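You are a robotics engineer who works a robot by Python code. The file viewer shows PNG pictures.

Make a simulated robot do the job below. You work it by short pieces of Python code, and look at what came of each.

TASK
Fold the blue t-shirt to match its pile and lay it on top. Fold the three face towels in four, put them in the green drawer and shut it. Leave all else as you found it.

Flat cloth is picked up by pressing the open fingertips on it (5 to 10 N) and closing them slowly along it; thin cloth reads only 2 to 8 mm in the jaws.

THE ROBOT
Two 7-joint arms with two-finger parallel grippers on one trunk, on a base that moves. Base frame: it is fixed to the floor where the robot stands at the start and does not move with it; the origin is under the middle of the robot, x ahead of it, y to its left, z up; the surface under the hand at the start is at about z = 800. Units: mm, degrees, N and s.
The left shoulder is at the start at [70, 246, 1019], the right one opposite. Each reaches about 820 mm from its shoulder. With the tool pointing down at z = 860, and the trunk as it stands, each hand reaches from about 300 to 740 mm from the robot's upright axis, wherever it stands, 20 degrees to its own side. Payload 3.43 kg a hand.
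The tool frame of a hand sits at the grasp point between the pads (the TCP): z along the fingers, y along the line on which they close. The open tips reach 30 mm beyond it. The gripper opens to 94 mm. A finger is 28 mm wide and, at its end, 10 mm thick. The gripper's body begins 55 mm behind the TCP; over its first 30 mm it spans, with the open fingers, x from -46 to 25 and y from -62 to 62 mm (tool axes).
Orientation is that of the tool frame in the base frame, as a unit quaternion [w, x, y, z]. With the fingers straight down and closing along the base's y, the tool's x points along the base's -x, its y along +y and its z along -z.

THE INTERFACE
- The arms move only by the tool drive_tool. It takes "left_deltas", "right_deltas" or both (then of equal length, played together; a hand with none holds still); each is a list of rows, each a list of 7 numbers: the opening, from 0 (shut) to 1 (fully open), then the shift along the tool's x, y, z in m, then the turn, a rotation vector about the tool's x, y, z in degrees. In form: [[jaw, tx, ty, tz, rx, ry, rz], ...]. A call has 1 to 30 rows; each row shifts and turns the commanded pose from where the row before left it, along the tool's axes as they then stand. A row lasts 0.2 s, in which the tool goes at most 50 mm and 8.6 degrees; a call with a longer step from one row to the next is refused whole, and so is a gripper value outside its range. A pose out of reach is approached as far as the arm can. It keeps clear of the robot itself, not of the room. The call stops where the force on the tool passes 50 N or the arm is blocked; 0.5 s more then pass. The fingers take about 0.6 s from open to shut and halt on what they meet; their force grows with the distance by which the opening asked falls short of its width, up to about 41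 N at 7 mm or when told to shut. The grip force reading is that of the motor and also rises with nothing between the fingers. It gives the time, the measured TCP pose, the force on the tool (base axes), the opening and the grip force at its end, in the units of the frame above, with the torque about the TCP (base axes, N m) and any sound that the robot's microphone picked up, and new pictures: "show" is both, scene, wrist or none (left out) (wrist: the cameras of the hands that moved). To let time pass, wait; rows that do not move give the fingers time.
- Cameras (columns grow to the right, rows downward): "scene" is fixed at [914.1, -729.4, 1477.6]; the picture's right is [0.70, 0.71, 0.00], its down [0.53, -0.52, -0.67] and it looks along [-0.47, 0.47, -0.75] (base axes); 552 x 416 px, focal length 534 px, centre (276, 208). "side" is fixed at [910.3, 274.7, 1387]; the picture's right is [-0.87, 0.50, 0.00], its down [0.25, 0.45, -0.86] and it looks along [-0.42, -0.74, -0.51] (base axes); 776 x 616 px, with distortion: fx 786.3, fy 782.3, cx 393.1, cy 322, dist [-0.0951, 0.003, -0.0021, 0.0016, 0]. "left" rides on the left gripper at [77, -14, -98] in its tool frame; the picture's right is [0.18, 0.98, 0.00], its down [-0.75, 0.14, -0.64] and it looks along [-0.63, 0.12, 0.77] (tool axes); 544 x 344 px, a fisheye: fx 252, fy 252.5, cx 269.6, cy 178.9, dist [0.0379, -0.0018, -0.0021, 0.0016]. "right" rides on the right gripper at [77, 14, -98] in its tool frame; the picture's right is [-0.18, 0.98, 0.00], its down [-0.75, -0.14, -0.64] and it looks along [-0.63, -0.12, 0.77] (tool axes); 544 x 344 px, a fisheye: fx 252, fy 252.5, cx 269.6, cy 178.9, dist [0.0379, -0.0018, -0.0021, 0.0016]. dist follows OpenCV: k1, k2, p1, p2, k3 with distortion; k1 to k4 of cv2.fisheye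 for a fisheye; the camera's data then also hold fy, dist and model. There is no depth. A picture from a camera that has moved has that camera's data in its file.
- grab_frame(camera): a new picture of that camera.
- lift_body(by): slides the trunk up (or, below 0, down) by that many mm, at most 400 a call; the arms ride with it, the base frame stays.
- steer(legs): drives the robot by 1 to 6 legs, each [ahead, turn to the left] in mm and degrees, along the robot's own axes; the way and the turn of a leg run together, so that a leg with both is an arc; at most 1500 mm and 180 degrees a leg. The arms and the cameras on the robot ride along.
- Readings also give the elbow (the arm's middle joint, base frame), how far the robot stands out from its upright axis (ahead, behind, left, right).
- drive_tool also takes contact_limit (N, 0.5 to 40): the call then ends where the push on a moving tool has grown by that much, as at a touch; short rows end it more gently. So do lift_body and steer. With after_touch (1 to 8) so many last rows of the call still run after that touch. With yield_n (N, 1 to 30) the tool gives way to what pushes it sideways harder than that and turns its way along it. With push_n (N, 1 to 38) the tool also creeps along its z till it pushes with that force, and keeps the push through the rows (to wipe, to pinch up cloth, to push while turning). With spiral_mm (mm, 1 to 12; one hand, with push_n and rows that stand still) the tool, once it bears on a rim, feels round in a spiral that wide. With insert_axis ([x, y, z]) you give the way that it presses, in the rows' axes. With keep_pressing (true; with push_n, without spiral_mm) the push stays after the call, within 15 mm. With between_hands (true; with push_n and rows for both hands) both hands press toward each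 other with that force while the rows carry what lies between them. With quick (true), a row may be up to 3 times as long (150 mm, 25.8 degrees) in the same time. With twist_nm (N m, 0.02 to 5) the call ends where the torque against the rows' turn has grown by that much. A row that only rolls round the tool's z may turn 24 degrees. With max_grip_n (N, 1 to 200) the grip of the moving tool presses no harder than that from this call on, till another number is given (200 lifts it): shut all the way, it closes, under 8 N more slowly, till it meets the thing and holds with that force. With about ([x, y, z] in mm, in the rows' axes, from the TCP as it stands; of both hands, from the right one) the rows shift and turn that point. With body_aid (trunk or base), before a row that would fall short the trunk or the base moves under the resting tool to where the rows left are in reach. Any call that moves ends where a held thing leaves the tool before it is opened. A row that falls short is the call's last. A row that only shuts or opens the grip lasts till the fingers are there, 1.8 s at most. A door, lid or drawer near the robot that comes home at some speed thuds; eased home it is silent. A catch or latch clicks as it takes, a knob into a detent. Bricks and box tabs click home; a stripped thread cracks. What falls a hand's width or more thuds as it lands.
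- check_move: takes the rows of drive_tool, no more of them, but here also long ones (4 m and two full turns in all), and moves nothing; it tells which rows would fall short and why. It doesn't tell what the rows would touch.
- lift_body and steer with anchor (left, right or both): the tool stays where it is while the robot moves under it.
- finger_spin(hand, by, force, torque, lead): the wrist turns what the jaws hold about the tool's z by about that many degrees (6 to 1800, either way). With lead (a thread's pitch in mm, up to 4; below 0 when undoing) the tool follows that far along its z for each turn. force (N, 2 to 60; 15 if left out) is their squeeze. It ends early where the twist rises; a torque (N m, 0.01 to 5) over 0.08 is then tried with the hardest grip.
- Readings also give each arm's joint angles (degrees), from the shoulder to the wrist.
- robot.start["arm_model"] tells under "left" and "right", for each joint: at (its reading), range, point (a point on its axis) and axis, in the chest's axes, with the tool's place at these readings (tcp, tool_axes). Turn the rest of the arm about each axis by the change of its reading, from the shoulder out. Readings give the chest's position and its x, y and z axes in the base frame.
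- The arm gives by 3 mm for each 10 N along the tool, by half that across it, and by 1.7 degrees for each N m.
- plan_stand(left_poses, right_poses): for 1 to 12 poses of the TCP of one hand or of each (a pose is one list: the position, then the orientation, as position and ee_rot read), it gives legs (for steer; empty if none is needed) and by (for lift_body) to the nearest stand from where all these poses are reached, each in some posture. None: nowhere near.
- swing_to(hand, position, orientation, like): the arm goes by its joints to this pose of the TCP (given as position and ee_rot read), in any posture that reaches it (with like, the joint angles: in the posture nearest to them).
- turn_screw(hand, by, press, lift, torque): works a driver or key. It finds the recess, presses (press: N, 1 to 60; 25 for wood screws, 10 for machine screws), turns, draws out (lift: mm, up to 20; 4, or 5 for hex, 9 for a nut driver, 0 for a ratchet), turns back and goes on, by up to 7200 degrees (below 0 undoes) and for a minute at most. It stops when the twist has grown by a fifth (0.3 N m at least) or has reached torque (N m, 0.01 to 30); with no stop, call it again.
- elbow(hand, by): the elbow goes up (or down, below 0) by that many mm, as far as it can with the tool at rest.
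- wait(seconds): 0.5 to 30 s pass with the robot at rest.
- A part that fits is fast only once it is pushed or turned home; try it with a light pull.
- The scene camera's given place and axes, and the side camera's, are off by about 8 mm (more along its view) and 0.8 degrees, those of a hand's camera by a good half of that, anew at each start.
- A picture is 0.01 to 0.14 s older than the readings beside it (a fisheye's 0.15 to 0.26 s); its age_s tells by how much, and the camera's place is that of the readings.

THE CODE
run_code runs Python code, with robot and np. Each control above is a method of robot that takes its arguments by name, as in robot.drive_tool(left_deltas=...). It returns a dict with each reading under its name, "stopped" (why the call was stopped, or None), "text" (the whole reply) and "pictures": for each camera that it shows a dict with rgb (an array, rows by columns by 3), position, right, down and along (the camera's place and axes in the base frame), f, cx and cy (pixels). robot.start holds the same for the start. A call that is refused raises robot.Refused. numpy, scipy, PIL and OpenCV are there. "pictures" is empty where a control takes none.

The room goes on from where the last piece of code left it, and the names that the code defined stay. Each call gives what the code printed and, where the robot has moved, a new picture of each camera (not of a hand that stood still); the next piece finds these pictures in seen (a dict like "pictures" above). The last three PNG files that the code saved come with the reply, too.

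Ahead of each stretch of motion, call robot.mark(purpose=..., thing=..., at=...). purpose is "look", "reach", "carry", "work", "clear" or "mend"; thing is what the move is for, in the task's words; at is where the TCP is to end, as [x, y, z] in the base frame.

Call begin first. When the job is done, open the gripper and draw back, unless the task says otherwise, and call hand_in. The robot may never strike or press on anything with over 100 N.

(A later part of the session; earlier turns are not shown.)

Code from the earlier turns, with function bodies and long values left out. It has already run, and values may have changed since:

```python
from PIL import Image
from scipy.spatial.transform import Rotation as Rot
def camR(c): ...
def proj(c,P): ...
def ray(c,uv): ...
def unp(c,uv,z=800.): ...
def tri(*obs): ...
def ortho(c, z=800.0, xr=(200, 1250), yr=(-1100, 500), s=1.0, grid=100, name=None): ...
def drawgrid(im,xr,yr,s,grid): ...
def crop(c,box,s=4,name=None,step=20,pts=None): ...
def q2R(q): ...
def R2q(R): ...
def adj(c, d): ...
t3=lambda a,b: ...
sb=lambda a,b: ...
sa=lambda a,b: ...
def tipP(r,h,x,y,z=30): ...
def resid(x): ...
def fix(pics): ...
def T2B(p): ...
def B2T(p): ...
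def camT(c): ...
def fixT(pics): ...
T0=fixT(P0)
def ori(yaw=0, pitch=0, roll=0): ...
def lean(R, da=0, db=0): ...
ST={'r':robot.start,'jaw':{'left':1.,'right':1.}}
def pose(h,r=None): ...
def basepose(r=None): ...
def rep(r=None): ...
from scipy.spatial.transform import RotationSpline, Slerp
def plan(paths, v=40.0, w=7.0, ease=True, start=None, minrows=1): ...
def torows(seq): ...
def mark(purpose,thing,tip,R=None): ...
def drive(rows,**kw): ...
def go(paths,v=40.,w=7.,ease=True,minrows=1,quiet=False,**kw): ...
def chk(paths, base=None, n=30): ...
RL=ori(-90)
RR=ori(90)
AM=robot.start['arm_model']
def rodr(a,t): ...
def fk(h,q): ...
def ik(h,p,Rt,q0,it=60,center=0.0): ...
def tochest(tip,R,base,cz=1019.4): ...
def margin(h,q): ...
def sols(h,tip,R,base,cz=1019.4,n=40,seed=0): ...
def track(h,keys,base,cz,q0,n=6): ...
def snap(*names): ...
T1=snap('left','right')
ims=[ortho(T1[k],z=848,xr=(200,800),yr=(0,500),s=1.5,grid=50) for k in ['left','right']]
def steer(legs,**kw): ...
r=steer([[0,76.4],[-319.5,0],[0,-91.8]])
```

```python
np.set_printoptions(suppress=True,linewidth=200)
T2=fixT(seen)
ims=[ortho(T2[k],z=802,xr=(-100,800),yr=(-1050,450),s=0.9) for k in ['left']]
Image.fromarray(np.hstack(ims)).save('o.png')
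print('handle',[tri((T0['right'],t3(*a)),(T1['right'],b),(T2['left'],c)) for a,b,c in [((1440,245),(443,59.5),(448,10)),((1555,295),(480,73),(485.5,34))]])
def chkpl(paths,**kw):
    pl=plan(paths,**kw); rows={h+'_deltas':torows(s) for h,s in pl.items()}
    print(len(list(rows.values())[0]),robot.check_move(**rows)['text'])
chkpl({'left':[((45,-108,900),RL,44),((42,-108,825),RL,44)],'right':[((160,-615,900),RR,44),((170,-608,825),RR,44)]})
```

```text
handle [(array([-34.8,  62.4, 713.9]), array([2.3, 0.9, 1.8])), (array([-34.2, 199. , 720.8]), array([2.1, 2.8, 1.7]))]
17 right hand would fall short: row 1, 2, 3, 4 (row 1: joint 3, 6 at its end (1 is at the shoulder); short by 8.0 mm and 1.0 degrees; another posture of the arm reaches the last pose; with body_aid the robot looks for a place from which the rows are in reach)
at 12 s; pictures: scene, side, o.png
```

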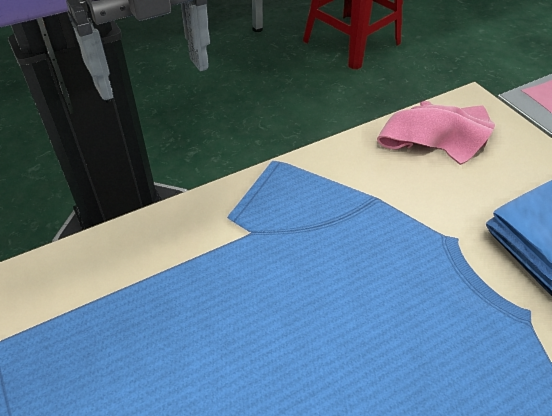

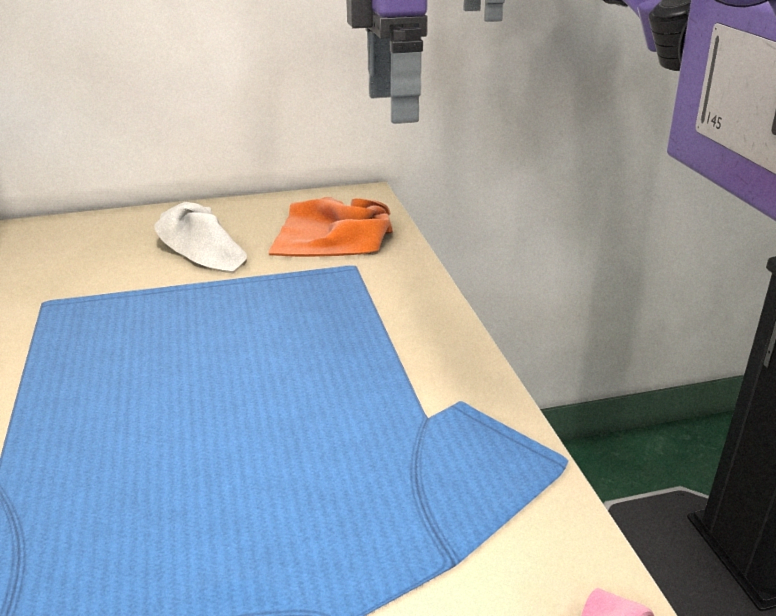

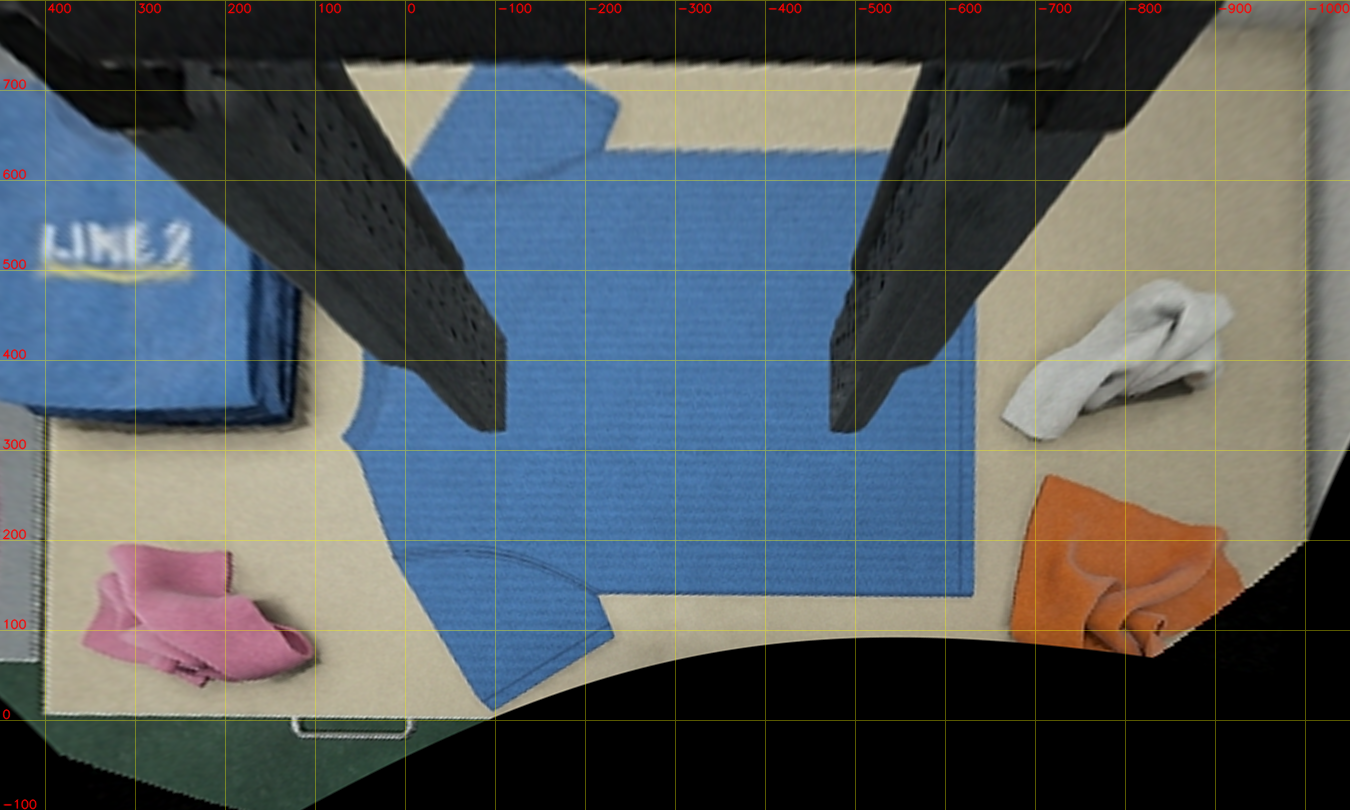

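```python
pL,_=pose('left'); pR,_=pose('right')
paths={'left':[((130,-270,1085),ori(-18),80),((55,-112,880),RL,44),((48,-105,809),RL,44)],
       'right':[((-85,-775,1080),ori(15),80),((160,-614,880),RR,44),((172,-610,809),RR,44)]}
chkpl(paths)
mark('reach','blue t-shirt',(48,-105,802))
r=go(paths,v=42)
def still(hs,n,jaw=None): return {h:[[ST['jaw'][h] if jaw is None else jaw/94,0,0,0,0,0,0]]*n for h in hs}
if not r['stopped']:
    r=drive(still(['left','right'],5),push_n=7); rep()
```

```text
17 every row is in reach
t 16.6 stopped None base [-430.7 -317.8   -0.2] chest z 1169.7
  left tip [  48.3 -104.6  808.8] z [ 0. -0. -1.] yaw -89.9 w 43.0 gf 0.0 F [ 0.6  0.3 -0.6] elb [-122.   62. 1266.] q [118, 30, 29, 103, -56, -50, -26]
  right tip [ 172.  -610.3  809.8] z [-0. -0. -1.] yaw 90.1 w 43.0 gf 0.1 F [1.5 2.8 2.3] elb [-138. -727. 1080.] q [66, 39, 105, 66, -76, -100, -34]
   ["left joints allow a turn about the tool's z of: [160.0, -270.0]", "right joints allow a turn about the tool's z of: [210.0, -140.0]"]
  rows 17 err {'left': array([ 0.3,  0.4, -0.2]), 'right': array([ 0. , -0.3,  0.8])}
t 18.0 stopped None base [-430.7 -317.8   -0.2] chest z 1169.9
  left tip [  48.4 -104.8  802.2] z [ 0. -0. -1.] yaw -89.9 w 43.0 gf 0.1 F [ 0.7  1.7 10.3] elb [-119.   59. 1262.] q [117, 30, 29, 103, -57, -49, -26]
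  right tip [ 171.6 -610.4  805. ] z [-0. -0. -1.] yaw 90.1 w 43.0 gf 0.1 F [1.6 2.7 2.3] elb [-137. -725. 1079.] q [66, 39, 105, 66, -76, -99, -34]
   ['left_mean force: [1.01, 0.22, 3.09]', 'right_mean force: [2.31, 2.52, 2.21]', "left joints allow a turn about the tool's z of: [160.0, -280.0]", "right joints allow a turn about the tool's z of: [210.0, -140.0]"]
at 18 s; pictures: scene, right, left, side
```

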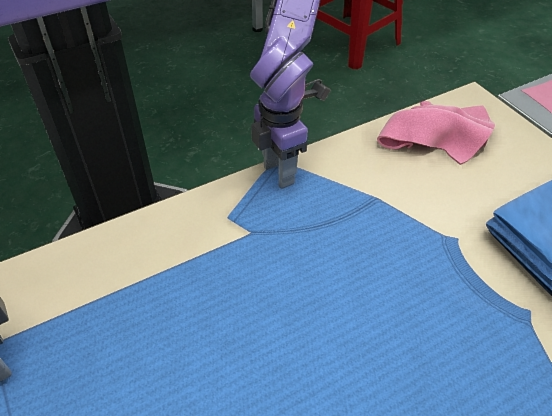

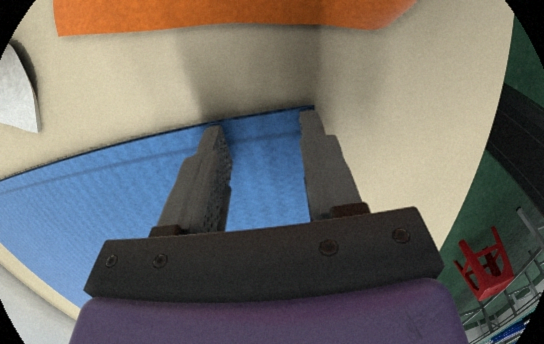

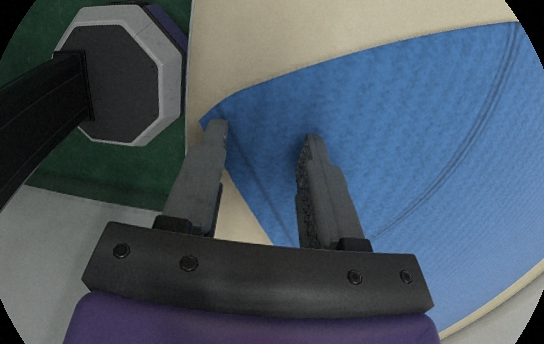

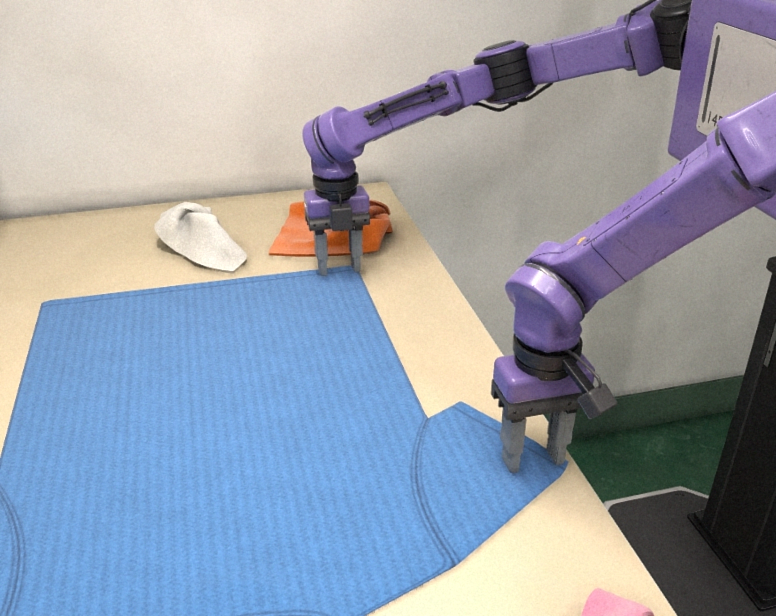

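```python
r=drive(still(['left','right'],5),push_n=8); rep()
def closing(hs,step=5.5,extra=2):
    j0=max(ST['jaw'][h] for h in hs)*94; n=int(np.ceil(j0/step))
    return {h:[[ST['jaw'][h]*(1-(i+1)/n),0,0,0,0,0,0] for i in range(n)]+[[0,0,0,0,0,0,0]]*extra for h in hs}
if r['right_wrist_force'][2]>6 and r['left_wrist_force'][2]>4:
    mark('work','blue t-shirt',(48,-105,802))
    r=drive(closing(['left','right']),push_n=8); rep()
```

```text
t 19.2 stopped None base [-430.7 -317.8   -0.2] chest z 1169.7
  left tip [  48.3 -104.8  802.3] z [ 0. -0. -1.] yaw -89.9 w 43.0 gf 0.5 F [1.2 1.6 7.7] elb [-119.   59. 1262.] q [117, 30, 29, 103, -57, -49, -26]
  right tip [ 171.9 -610.2  801.8] z [ 0. -0. -1.] yaw 90.1 w 43.0 gf 0.0 F [2.  2.5 5.3] elb [-137. -724. 1078.] q [66, 39, 105, 66, -77, -98, -35]
   ['left_mean force: [1.33, 1.28, 8.25]', 'right_mean force: [2.25, 2.27, 3.46]', "left joints allow a turn about the tool's z of: [160.0, -280.0]", "right joints allow a turn about the tool's z of: [210.0, -130.0]"]
at 19 s; pictures: scene, right, side
```

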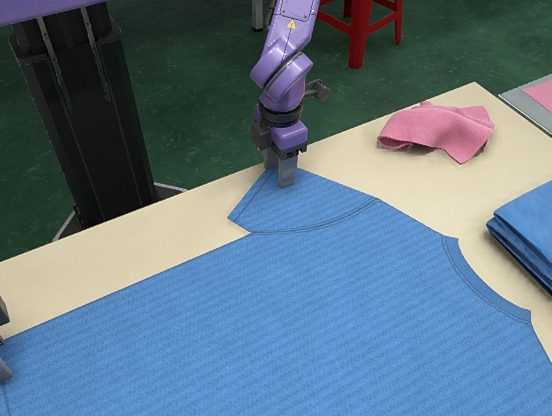

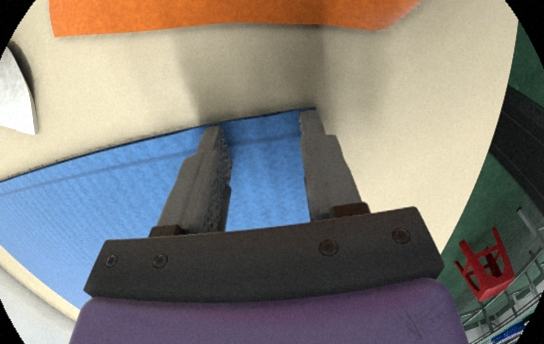

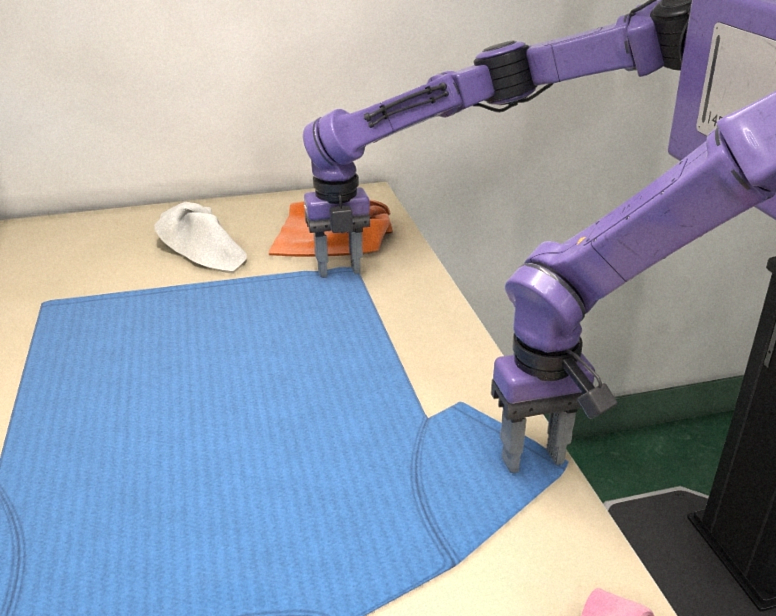

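```python
hs=['left','right']; a=still(hs,4); b=closing(hs)
mark('work','blue t-shirt',(48,-105,802))
r=drive({h:a[h]+b[h] for h in hs},push_n=9); rep()
```

```text
t 28.4 stopped None base [-430.7 -317.8   -0.2] chest z 1169.7
  left tip [  47.9 -104.8  802.3] z [ 0. -0. -1.] yaw -89.9 w 3.6 gf 41.0 F [ 0.4 -0.9  8.2] elb [-119.   57. 1263.] q [117, 30, 29, 103, -57, -48, -26]
  right tip [ 171.6 -610.2  801.5] z [ 0.01 -0.   -1.  ] yaw 90.2 w 5.8 gf 8.2 F [0.6 3.8 8.8] elb [-138. -726. 1078.] q [66, 39, 104, 66, -77, -98, -35]
   ['left_mean force: [0.55, -0.2, 8.77]', 'right_mean force: [2.36, 2.9, 8.78]', "left joints allow a turn about the tool's z of: [160.0, -280.0]", "right joints allow a turn about the tool's z of: [210.0, -130.0]"]
at 28 s; pictures: scene, right, left, side
```

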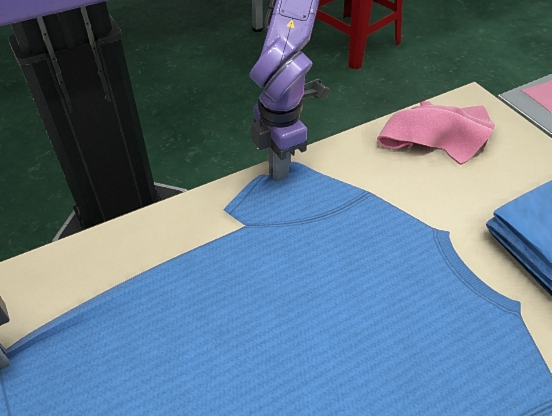

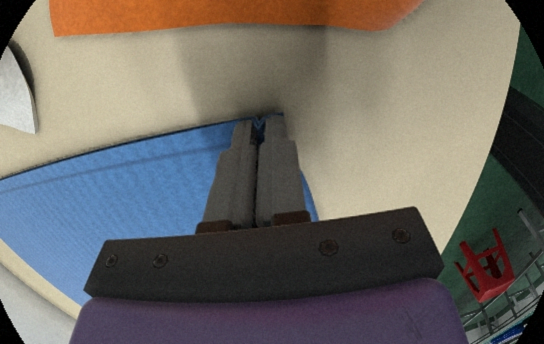

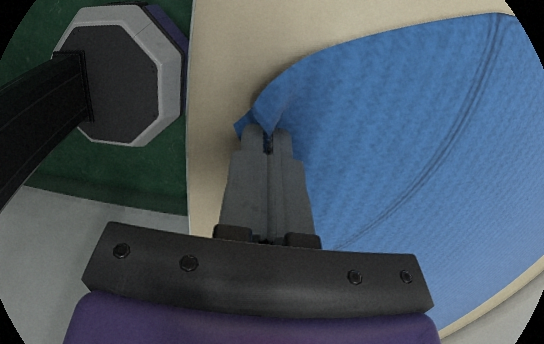

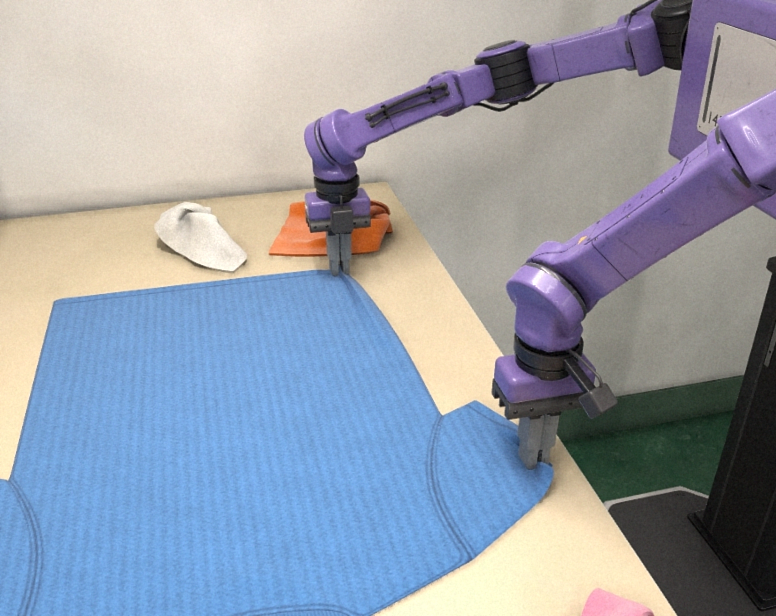

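```python
paths={'left':[((40,-105,811),RL),((-157,-105,812),lean(RL,-6))],'right':[((164,-610,811),RR),((-33,-610,812),RR)]}
chkpl(paths,v=25)
mark('work','blue t-shirt',(-157,-105,812))
r=go(paths,v=25)
def maps(names=('scene','side'),z=802,xr=(-200,700),yr=(-750,250),s=0.8,pics=None,grid=100,name='o.png'):
    global TT
    TT=pics or snap(*names)
    Image.fromarray(np.hstack([ortho(TT[k],z=z,xr=xr,yr=yr,s=s,grid=grid) for k in names])).save(name)
maps()
```

```text
10 every row is in reach
t 31.0 stopped None base [-430.7 -317.8   -0.2] chest z 1168.8
  left tip [-156.5 -105.   807.6] z [-0.1 -0.  -1. ] yaw -89.8 w 3.6 gf 40.8 F [ 1.6  0.  -0.4] elb [-151.   60. 1319.] q [132, 29, 14, 141, -84, -35, 4]
  right tip [ -32.5 -609.4  809.4] z [-0.01 -0.   -1.  ] yaw 89.8 w 5.8 gf 7.4 F [2.5 3.2 2.4] elb [-266. -834. 1114.] q [58, 73, 100, 121, -81, -92, -14]
   ["left joints allow a turn about the tool's z of: [170.0, -320.0]", "right joints allow a turn about the tool's z of: [180.0, -160.0]"]
  rows 10 err {'left': array([ 0.5,  0. , -4.4]), 'right': array([ 0.5,  0.6, -2.6])}
at 31 s; pictures: scene, right, left, side, o.png
```

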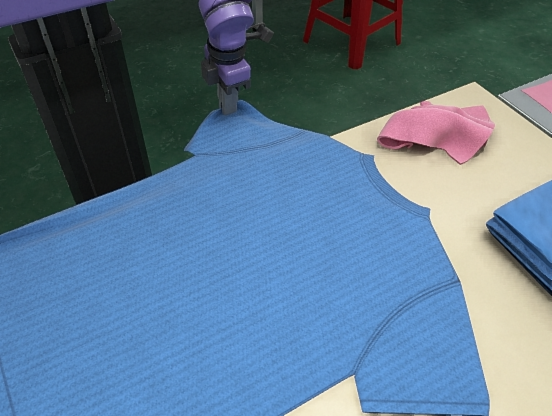

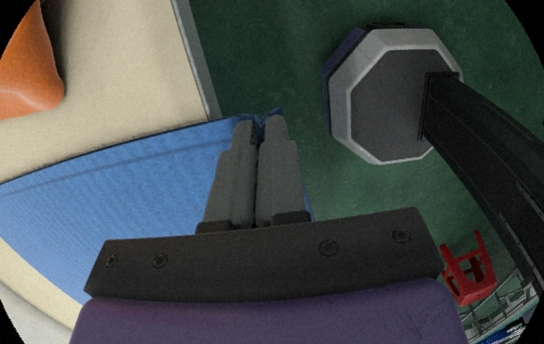

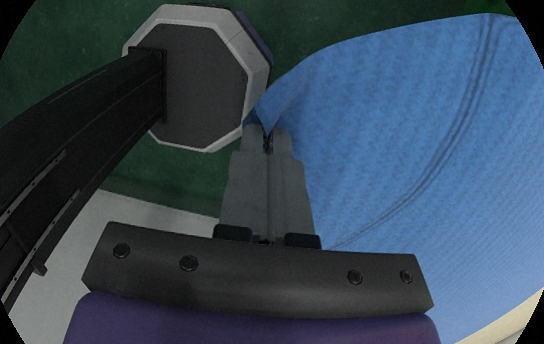

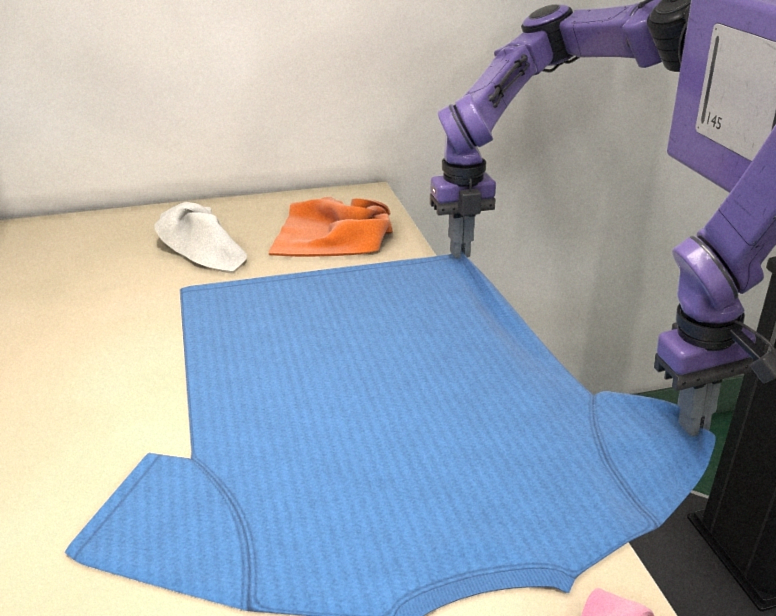

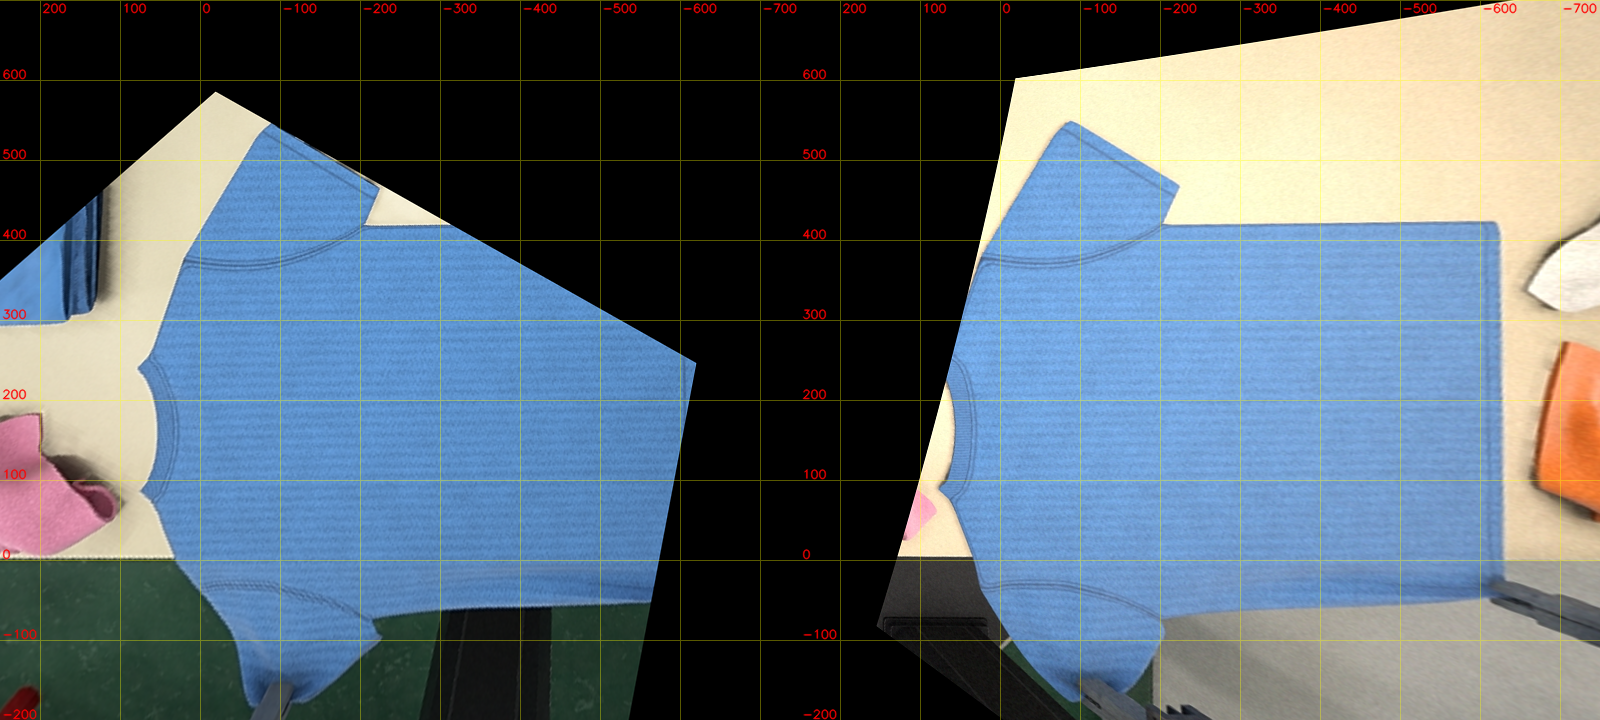

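```python
def arc(p0,p1,h,n=6,R0_=None,R1_=None):
    p0=np.array(p0,float); p1=np.array(p1,float); out=[]
    for i in range(1,n+1):
        t=i/n; s=(1-np.cos(np.pi*t))/2
        p=p0+(p1-p0)*s; p[2]+=h*np.sin(np.pi*t)
        out.append((p,Slerp([0,1],Rot.from_matrix([R0_,R1_]))(t).as_matrix() if R0_ is not None else None))
    return out
(pL,RLc),(pR,RRc)=pose('left'),pose('right')
paths={'left':arc(pL,(198,-105,818),140,8,RLc,RL),'right':arc(pR,(92,-609,820),45,8,RRc,lean(RR,-30))}
paths['left'][0]=(paths['left'][0][0],lean(RL,-10)); paths['left'][1]=(paths['left'][1][0],lean(RL,-10)); paths['left'][2]=(paths['left'][2][0],lean(RL,-8))
chkpl(paths,v=28)
mark('work','blue t-shirt',(198,-105,818))
r=go(paths,v=28)
maps()
```

```text
20 every row is in reach
t 35.8 stopped None base [-430.7 -317.8   -0.2] chest z 1169.0
  left tip [ 198.  -105.7  815. ] z [-0.01  0.   -1.  ] yaw -90.0 w 3.6 gf 40.9 F [ 1.2 -0.2  0.1] elb [ -78.  -11. 1196.] q [100, 16, 37, 56, -30, -69, -48]
  right tip [  91.8 -609.1  819.1] z [-0.5   0.   -0.87] yaw 89.9 w 5.5 gf 7.3 F [1.1 0.3 2.8] elb [-113. -693. 1091.] q [72, 32, 95, 52, -40, -133, -21]
   ["left joints allow a turn about the tool's z of: [130.0, -250.0]", "right joints allow a turn about the tool's z of: [240.0, -170.0]"]
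  rows 20 err {'left': array([-0. , -0.7, -3. ]), 'right': array([-0.2, -0.1, -0.9])}
at 36 s; pictures: scene, right, left, side, o.png
```

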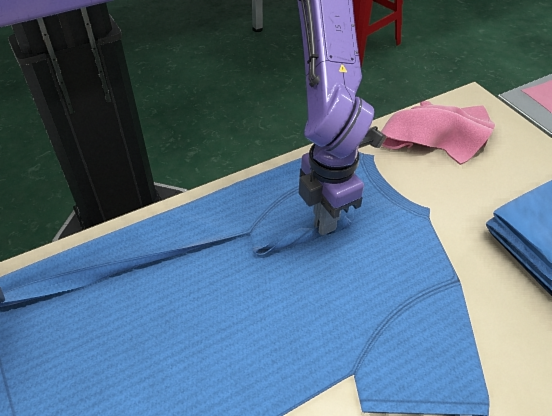

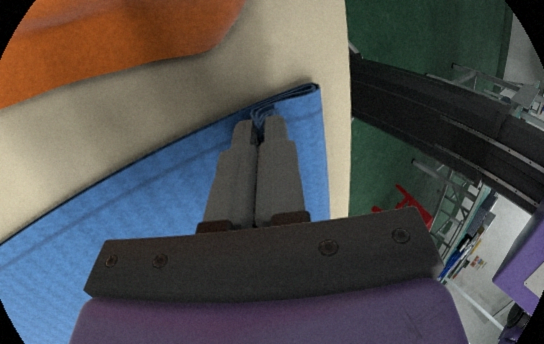

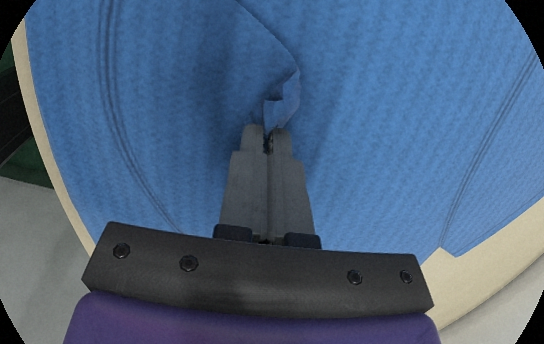

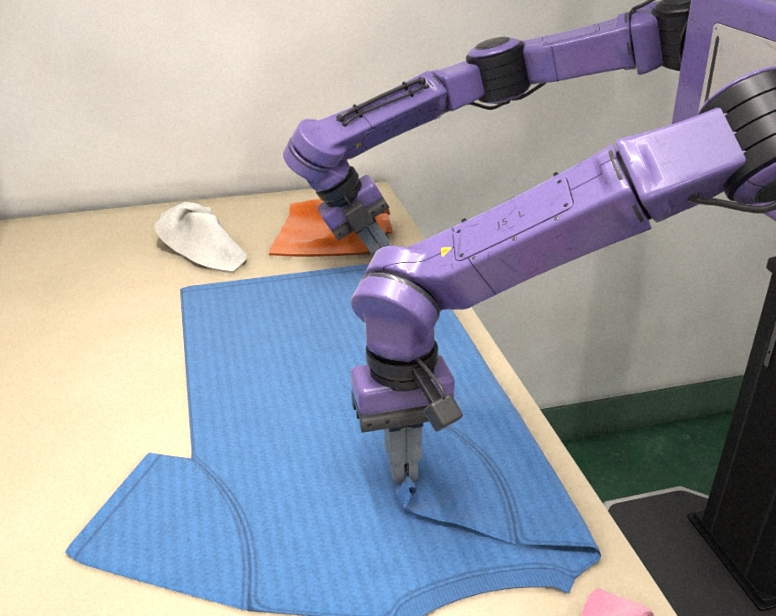

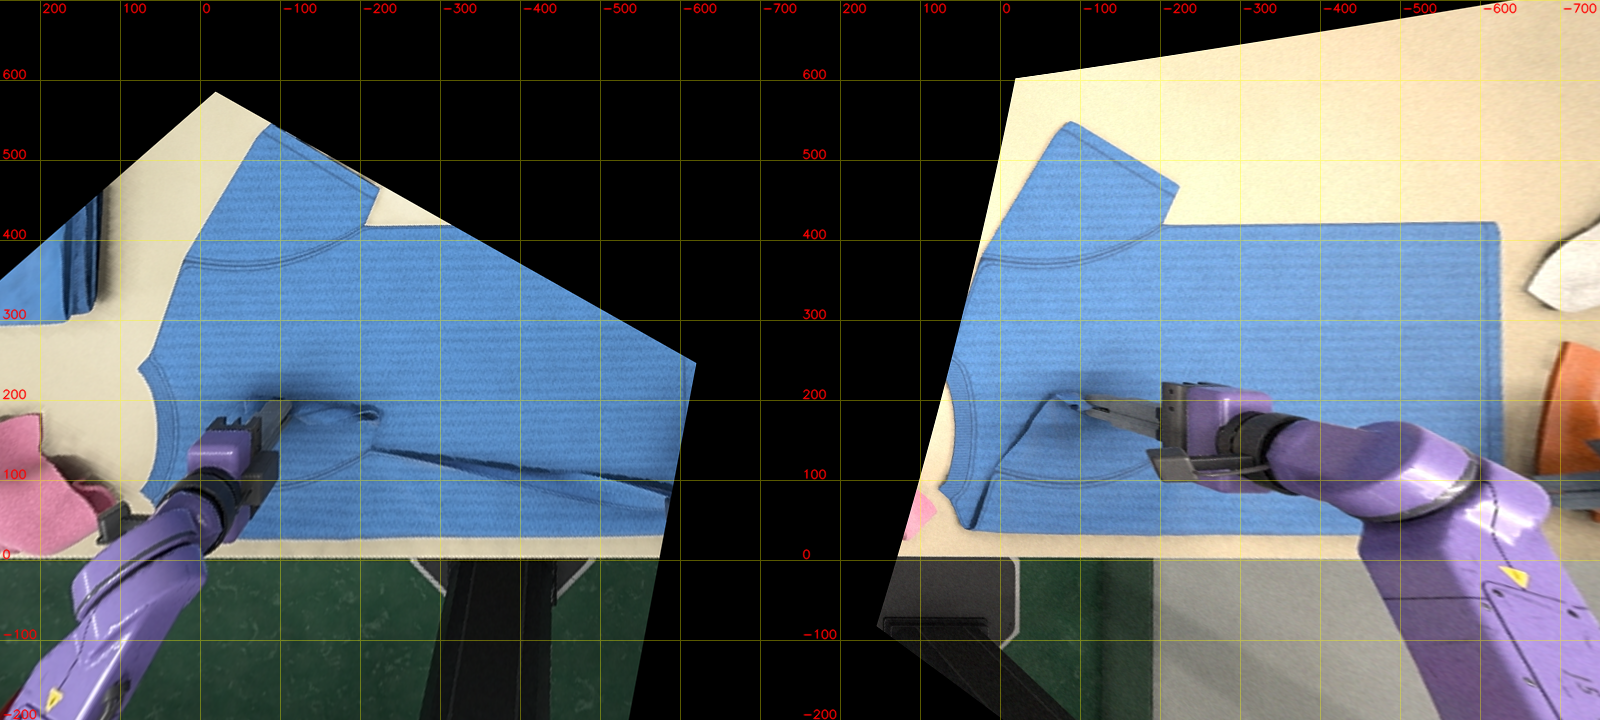

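```python
mark('clear','blue t-shirt',(260,-105,880))
r=go({'left':[((200,-105,816),RL,26)],'right':[((101,-609,822),lean(RR,-28),26)]},minrows=3,ease=False)
paths={'left':[((240,-105,814),lean(RL,12),30),((268,-105,825),lean(RL,20),30),((262,-105,880),lean(RL,16),40)],
       'right':[((135,-609,818),lean(RR,-15),30),((165,-609,825),lean(RR,-6),30),((185,-609,880),RR,40)]}
chkpl(paths,v=25)
r=go(paths,v=25)
maps()
```

```text
t 36.8 stopped None base [-430.7 -317.8   -0.2] chest z 1168.9
  left tip [ 200.2 -104.7  816.2] z [ 0. -0. -1.] yaw -90.0 w 25.7 gf 0.0 F [ 0.6 -0.3 -0.8] elb [ -79.   -9. 1197.] q [100, 16, 37, 57, -30, -68, -48]
  right tip [ 100.9 -608.8  822. ] z [-0.47  0.   -0.88] yaw 90.0 w 25.7 gf 0.0 F [0.8 0.4 2.6] elb [-112. -692. 1093.] q [73, 32, 95, 51, -42, -131, -22]
   ["left joints allow a turn about the tool's z of: [130.0, -250.0]", "right joints allow a turn about the tool's z of: [240.0, -170.0]"]
  rows 3 err {'left': array([0.2, 0.3, 0.2]), 'right': array([-0.1,  0.2,  0. ])}
7 every row is in reach
t 38.7 stopped None base [-430.7 -317.8   -0.2] chest z 1168.9
  left tip [ 262.2 -105.2  879.8] z [ 0.28 -0.   -0.96] yaw -89.9 w 38.9 gf 0.0 F [ 0.7 -0.9 -1.1] elb [ -86.   -7. 1237.] q [109, 16, 34, 61, -39, -53, -48]
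  right tip [ 184.6 -609.3  880.4] z [-0. -0. -1.] yaw 90.1 w 38.6 gf 0.0 F [1.4 3.  1.8] elb [-129. -729. 1114.] q [75, 40, 103, 67, -67, -108, -30]
   ["left joints allow a turn about the tool's z of: [130.0, -260.0]", "right joints allow a turn about the tool's z of: [210.0, -140.0]"]
  rows 7 err {'left': array([ 0.2, -0.2, -0.2]), 'right': array([-0.4, -0.3,  0.4])}
at 39 s; pictures: scene, right, left, side, o.png
```

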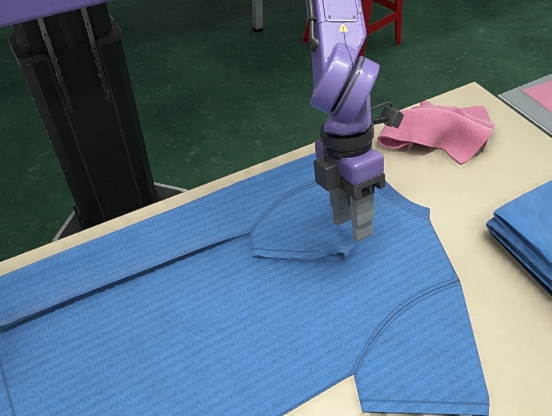

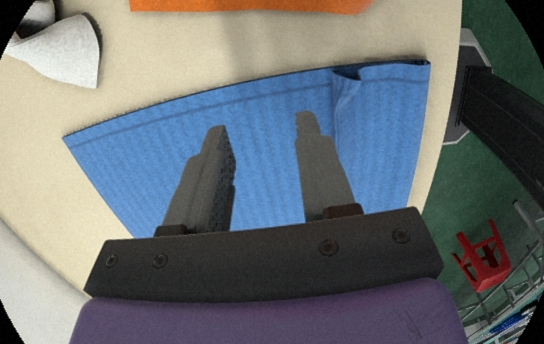

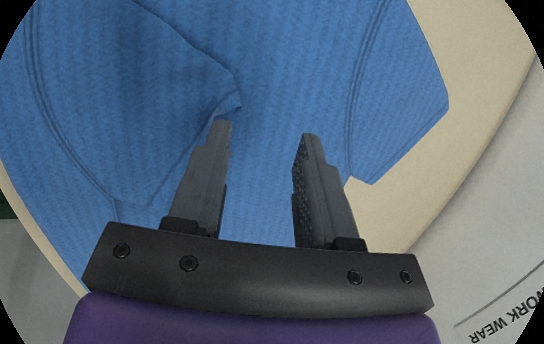

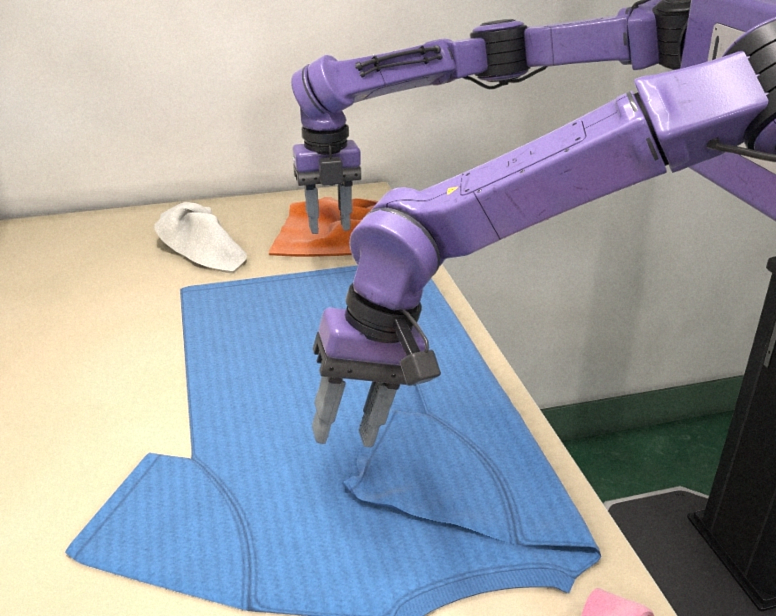

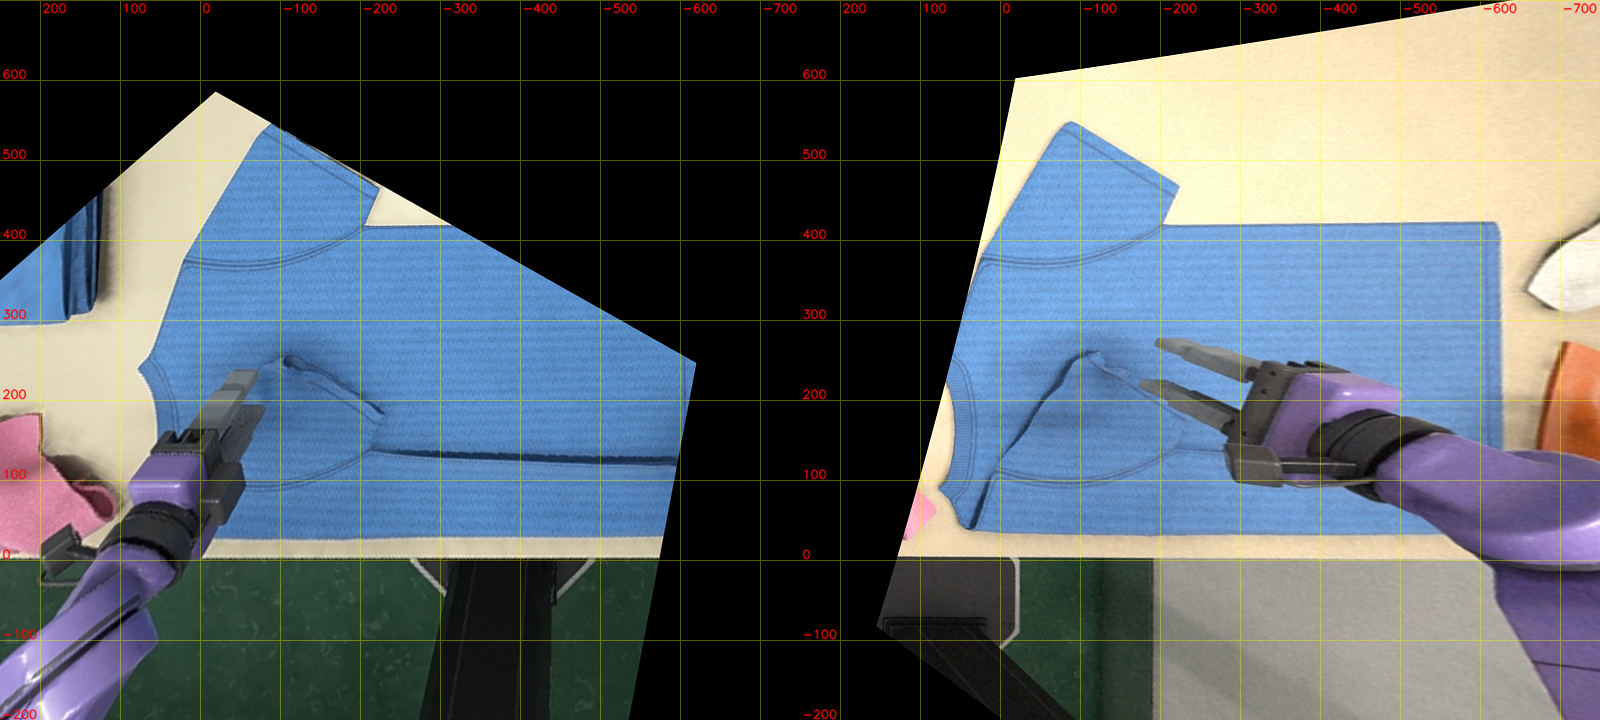

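```python
mark('reach','blue t-shirt',(506,-93,802))
r=steer([[288,0.2]])
paths={'left':[((515,-95,835),lean(RL,3),44),((506,-93,805),RL,44)],'right':[((400,-605,835),RR,44),((389,-604,805),RR,44)]}
chkpl(paths,v=30)
```

```text
t 40.9 stopped None base [-140.3 -314.8   -0.2] chest z 1168.9
  left tip [ 550.  -102.   881.5] z [ 0.28  0.   -0.96] yaw -89.8 w 38.9 gf 0.1 F [ 0.4 -0.5 -0.9] elb [ 203.   -7. 1237.] q [109, 16, 34, 61, -38, -54, -48]
  right tip [ 475.1 -606.   881.8] z [ 0. -0. -1.] yaw 90.4 w 38.6 gf 0.0 F [1.4 2.9 1.8] elb [ 164. -728. 1114.] q [75, 40, 103, 67, -67, -108, -30]
6 every row is in reach
at 41 s; pictures: scene, right, left, side
```

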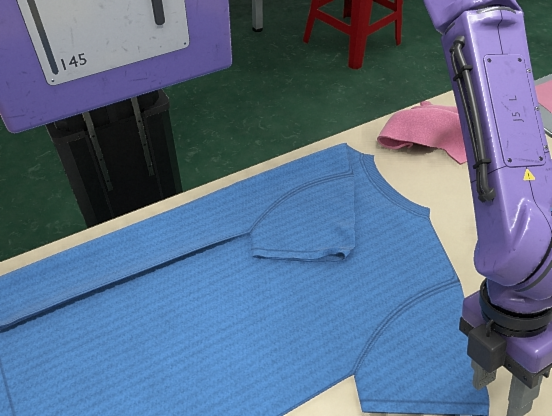

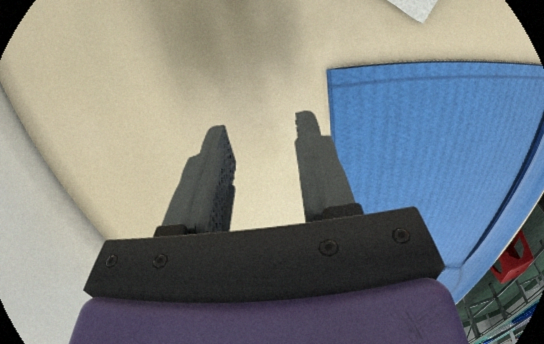

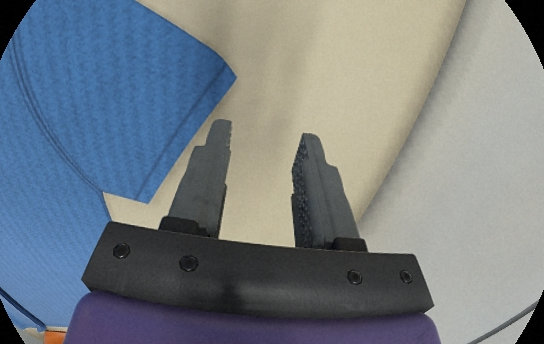

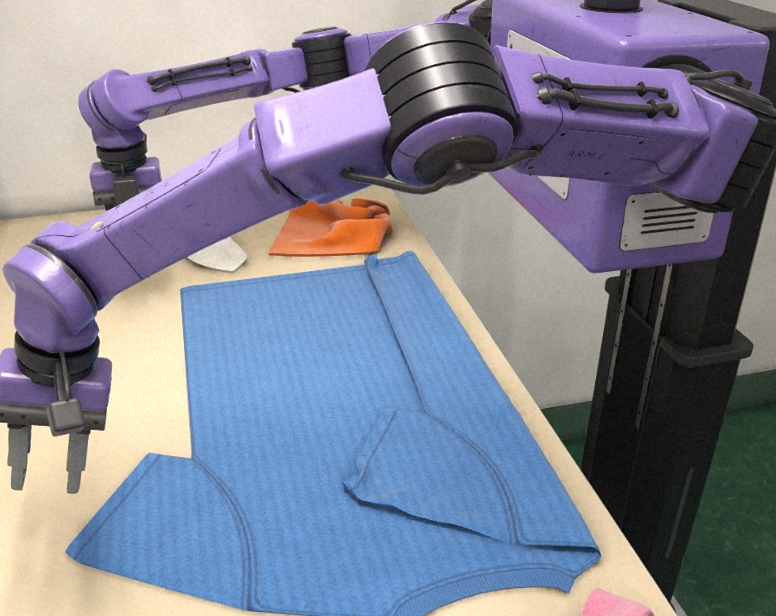

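```python
TS=fixT(seen)
print(unp(TS['left'],(236,77),803).round(0),unp(TS['right'],(327,69),803).round(0))
F0={h:ST['r'][h+'_wrist_force'][2] for h in('left','right')}
def pinch(hs,push=8,step=9,pre=3,maxtry=4,need=4.5):
    # press till every hand bears, then shut slowly
    F0={h:float(np.dot(ST['r'][h+'_wrist_force'],-q2R(ST['r'][h+'_ee_rot'])[:,2])) for h in hs}
    for i in range(maxtry):
        r=drive(still(hs,pre+2 if i==0 else pre),push_n=push)
        F={h:float(np.dot(r[h+'_wrist_force'],-q2R(r[h+'_ee_rot'])[:,2]))-min(F0[h],2.5) for h in hs}
        print('  press',{h:(round(F[h],1),pose(h)[0][2].round(1)) for h in hs})
        if all(f>need for f in F.values()): break
    r=drive(closing(hs,step,1),push_n=push); rep(); return r
paths={'left':[((515,-94,835),lean(RL,3),44),((508,-92,804),RL,44)],'right':[((400,-605,835),RR,44),((389,-604,804),RR,44)]}
r=go(paths,v=30)
mark('work','blue t-shirt',(508,-92,802))
r=pinch(['left','right'],push=9)
```

```text
[546. -88. 803.] [ 422. -620.  803.]
t 43.7 stopped None base [-140.5 -314.8   -0.2] chest z 1168.7
  left tip [508.8 -92.7 803.1] z [-0. -0. -1.] yaw -89.9 w 42.7 gf 0.1 F [0.8 0.3 0.5] elb [ 215.  -24. 1169.] q [95, 13, 38, 44, -25, -72, -53]
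  right tip [ 390.5 -603.4  803.1] z [-0.  0. -1.] yaw 89.8 w 41.8 gf 0.0 F [1.4 2.9 2.7] elb [ 112. -777. 1092.] q [66, 53, 99, 90, -76, -95, -24]
   ["left joints allow a turn about the tool's z of: [130.0, -250.0]", "right joints allow a turn about the tool's z of: [200.0, -150.0]"]
  rows 6 err {'left': array([ 0.8, -0.7, -0.9]), 'right': array([ 1.5,  0.6, -0.9])}
  press {'left': (8.0, np.float64(802.0)), 'right': (8.0, np.float64(801.5))}
t 48.2 stopped None base [-140.5 -314.8   -0.2] chest z 1168.8
  left tip [509.1 -93.  802.1] z [ 0. -0. -1.] yaw -89.8 w 3.8 gf 28.3 F [0.4 0.5 9.4] elb [ 216.  -27. 1165.] q [94, 12, 38, 43, -25, -72, -54]
  right tip [ 390.4 -603.3  801.5] z [ 0. -0. -1.] yaw 90.0 w 3.6 gf 37.6 F [0.7 2.8 9.7] elb [ 113. -776. 1092.] q [66, 53, 98, 89, -76, -94, -25]
   ['left_mean force: [0.56, 0.08, 9.04]', 'right_mean force: [1.86, 2.87, 8.9]', "left joints allow a turn about the tool's z of: [130.0, -250.0]", "right joints allow a turn about the tool's z of: [200.0, -150.0]"]
at 48 s; pictures: scene, right, left, side
```

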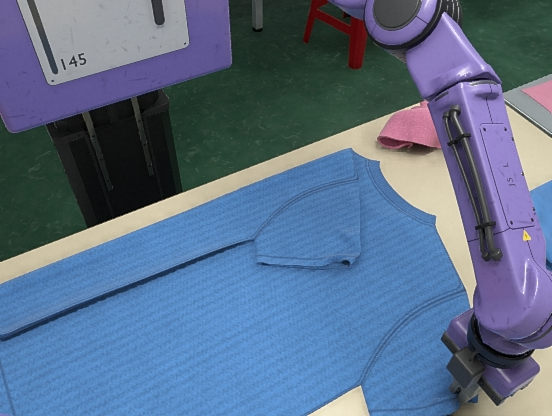

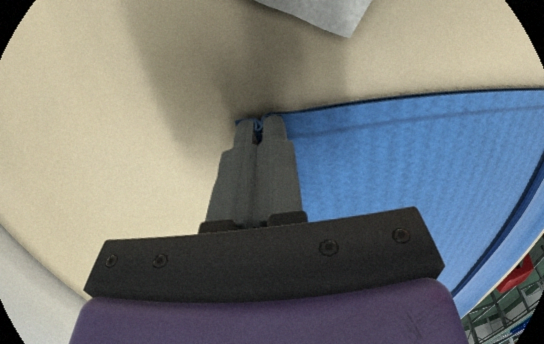

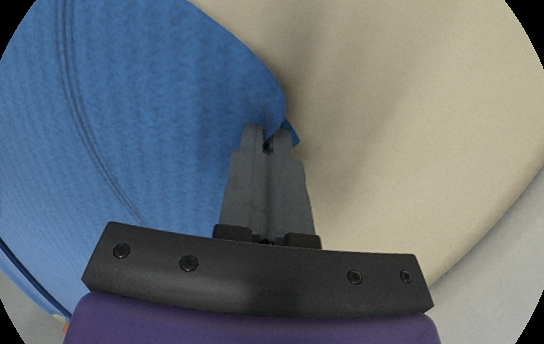

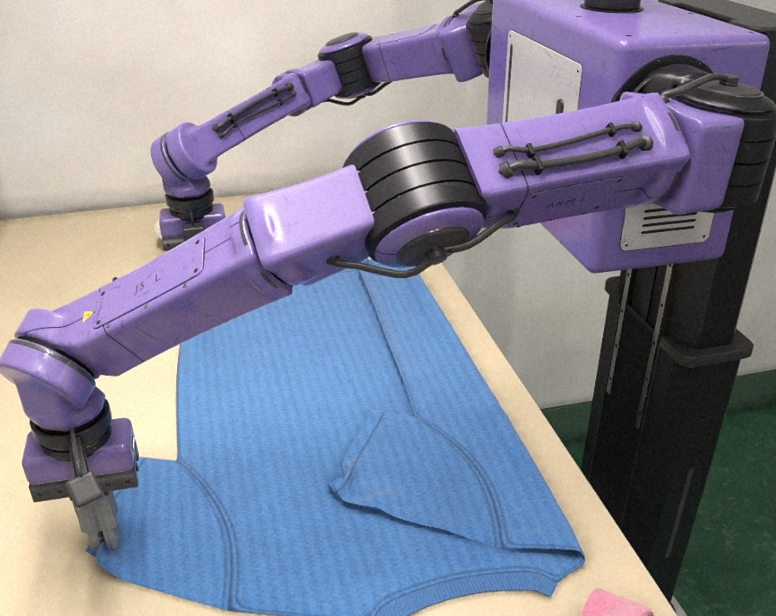

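```python
(pL,RLc),(pR,RRc)=pose('left'),pose('right')
paths={'left':arc(pL,(157,-93,824),135,8,RLc,RL),'right':arc(pR,(274,-604,820),42,8,RRc,lean(RR,20))}
chkpl(paths,v=28)
mark('work','blue t-shirt',(157,-93,824))
r=go(paths,v=28)
maps(xr=(-50,550),yr=(-700,150),s=0.9,grid=50)
```

```text
19 every row is in reach
t 52.7 stopped None base [-140.5 -314.8   -0.2] chest z 1168.5
  left tip [156.7 -91.3 819.2] z [-0.  0. -1.] yaw -90.2 w 3.6 gf 28.0 F [ 0.8 -0.2 -0.3] elb [ 128.   41. 1346.] q [138, 24, 9, 142, -92, -28, 7]
  right tip [ 274.8 -604.2  817. ] z [ 0.34  0.   -0.94] yaw 90.1 w 3.6 gf 37.9 F [2.  4.8 2.6] elb [  -6. -846. 1132.] q [60, 81, 93, 132, -110, -74, -8]
   ["left joints allow a turn about the tool's z of: [250.0, -160.0]", "right joints allow a turn about the tool's z of: [180.0, -160.0]"]
  rows 19 err {'left': array([-0.3,  1.7, -4.8]), 'right': array([ 0.8, -0.2, -3. ])}
at 53 s; pictures: scene, right, left, side, o.png
```

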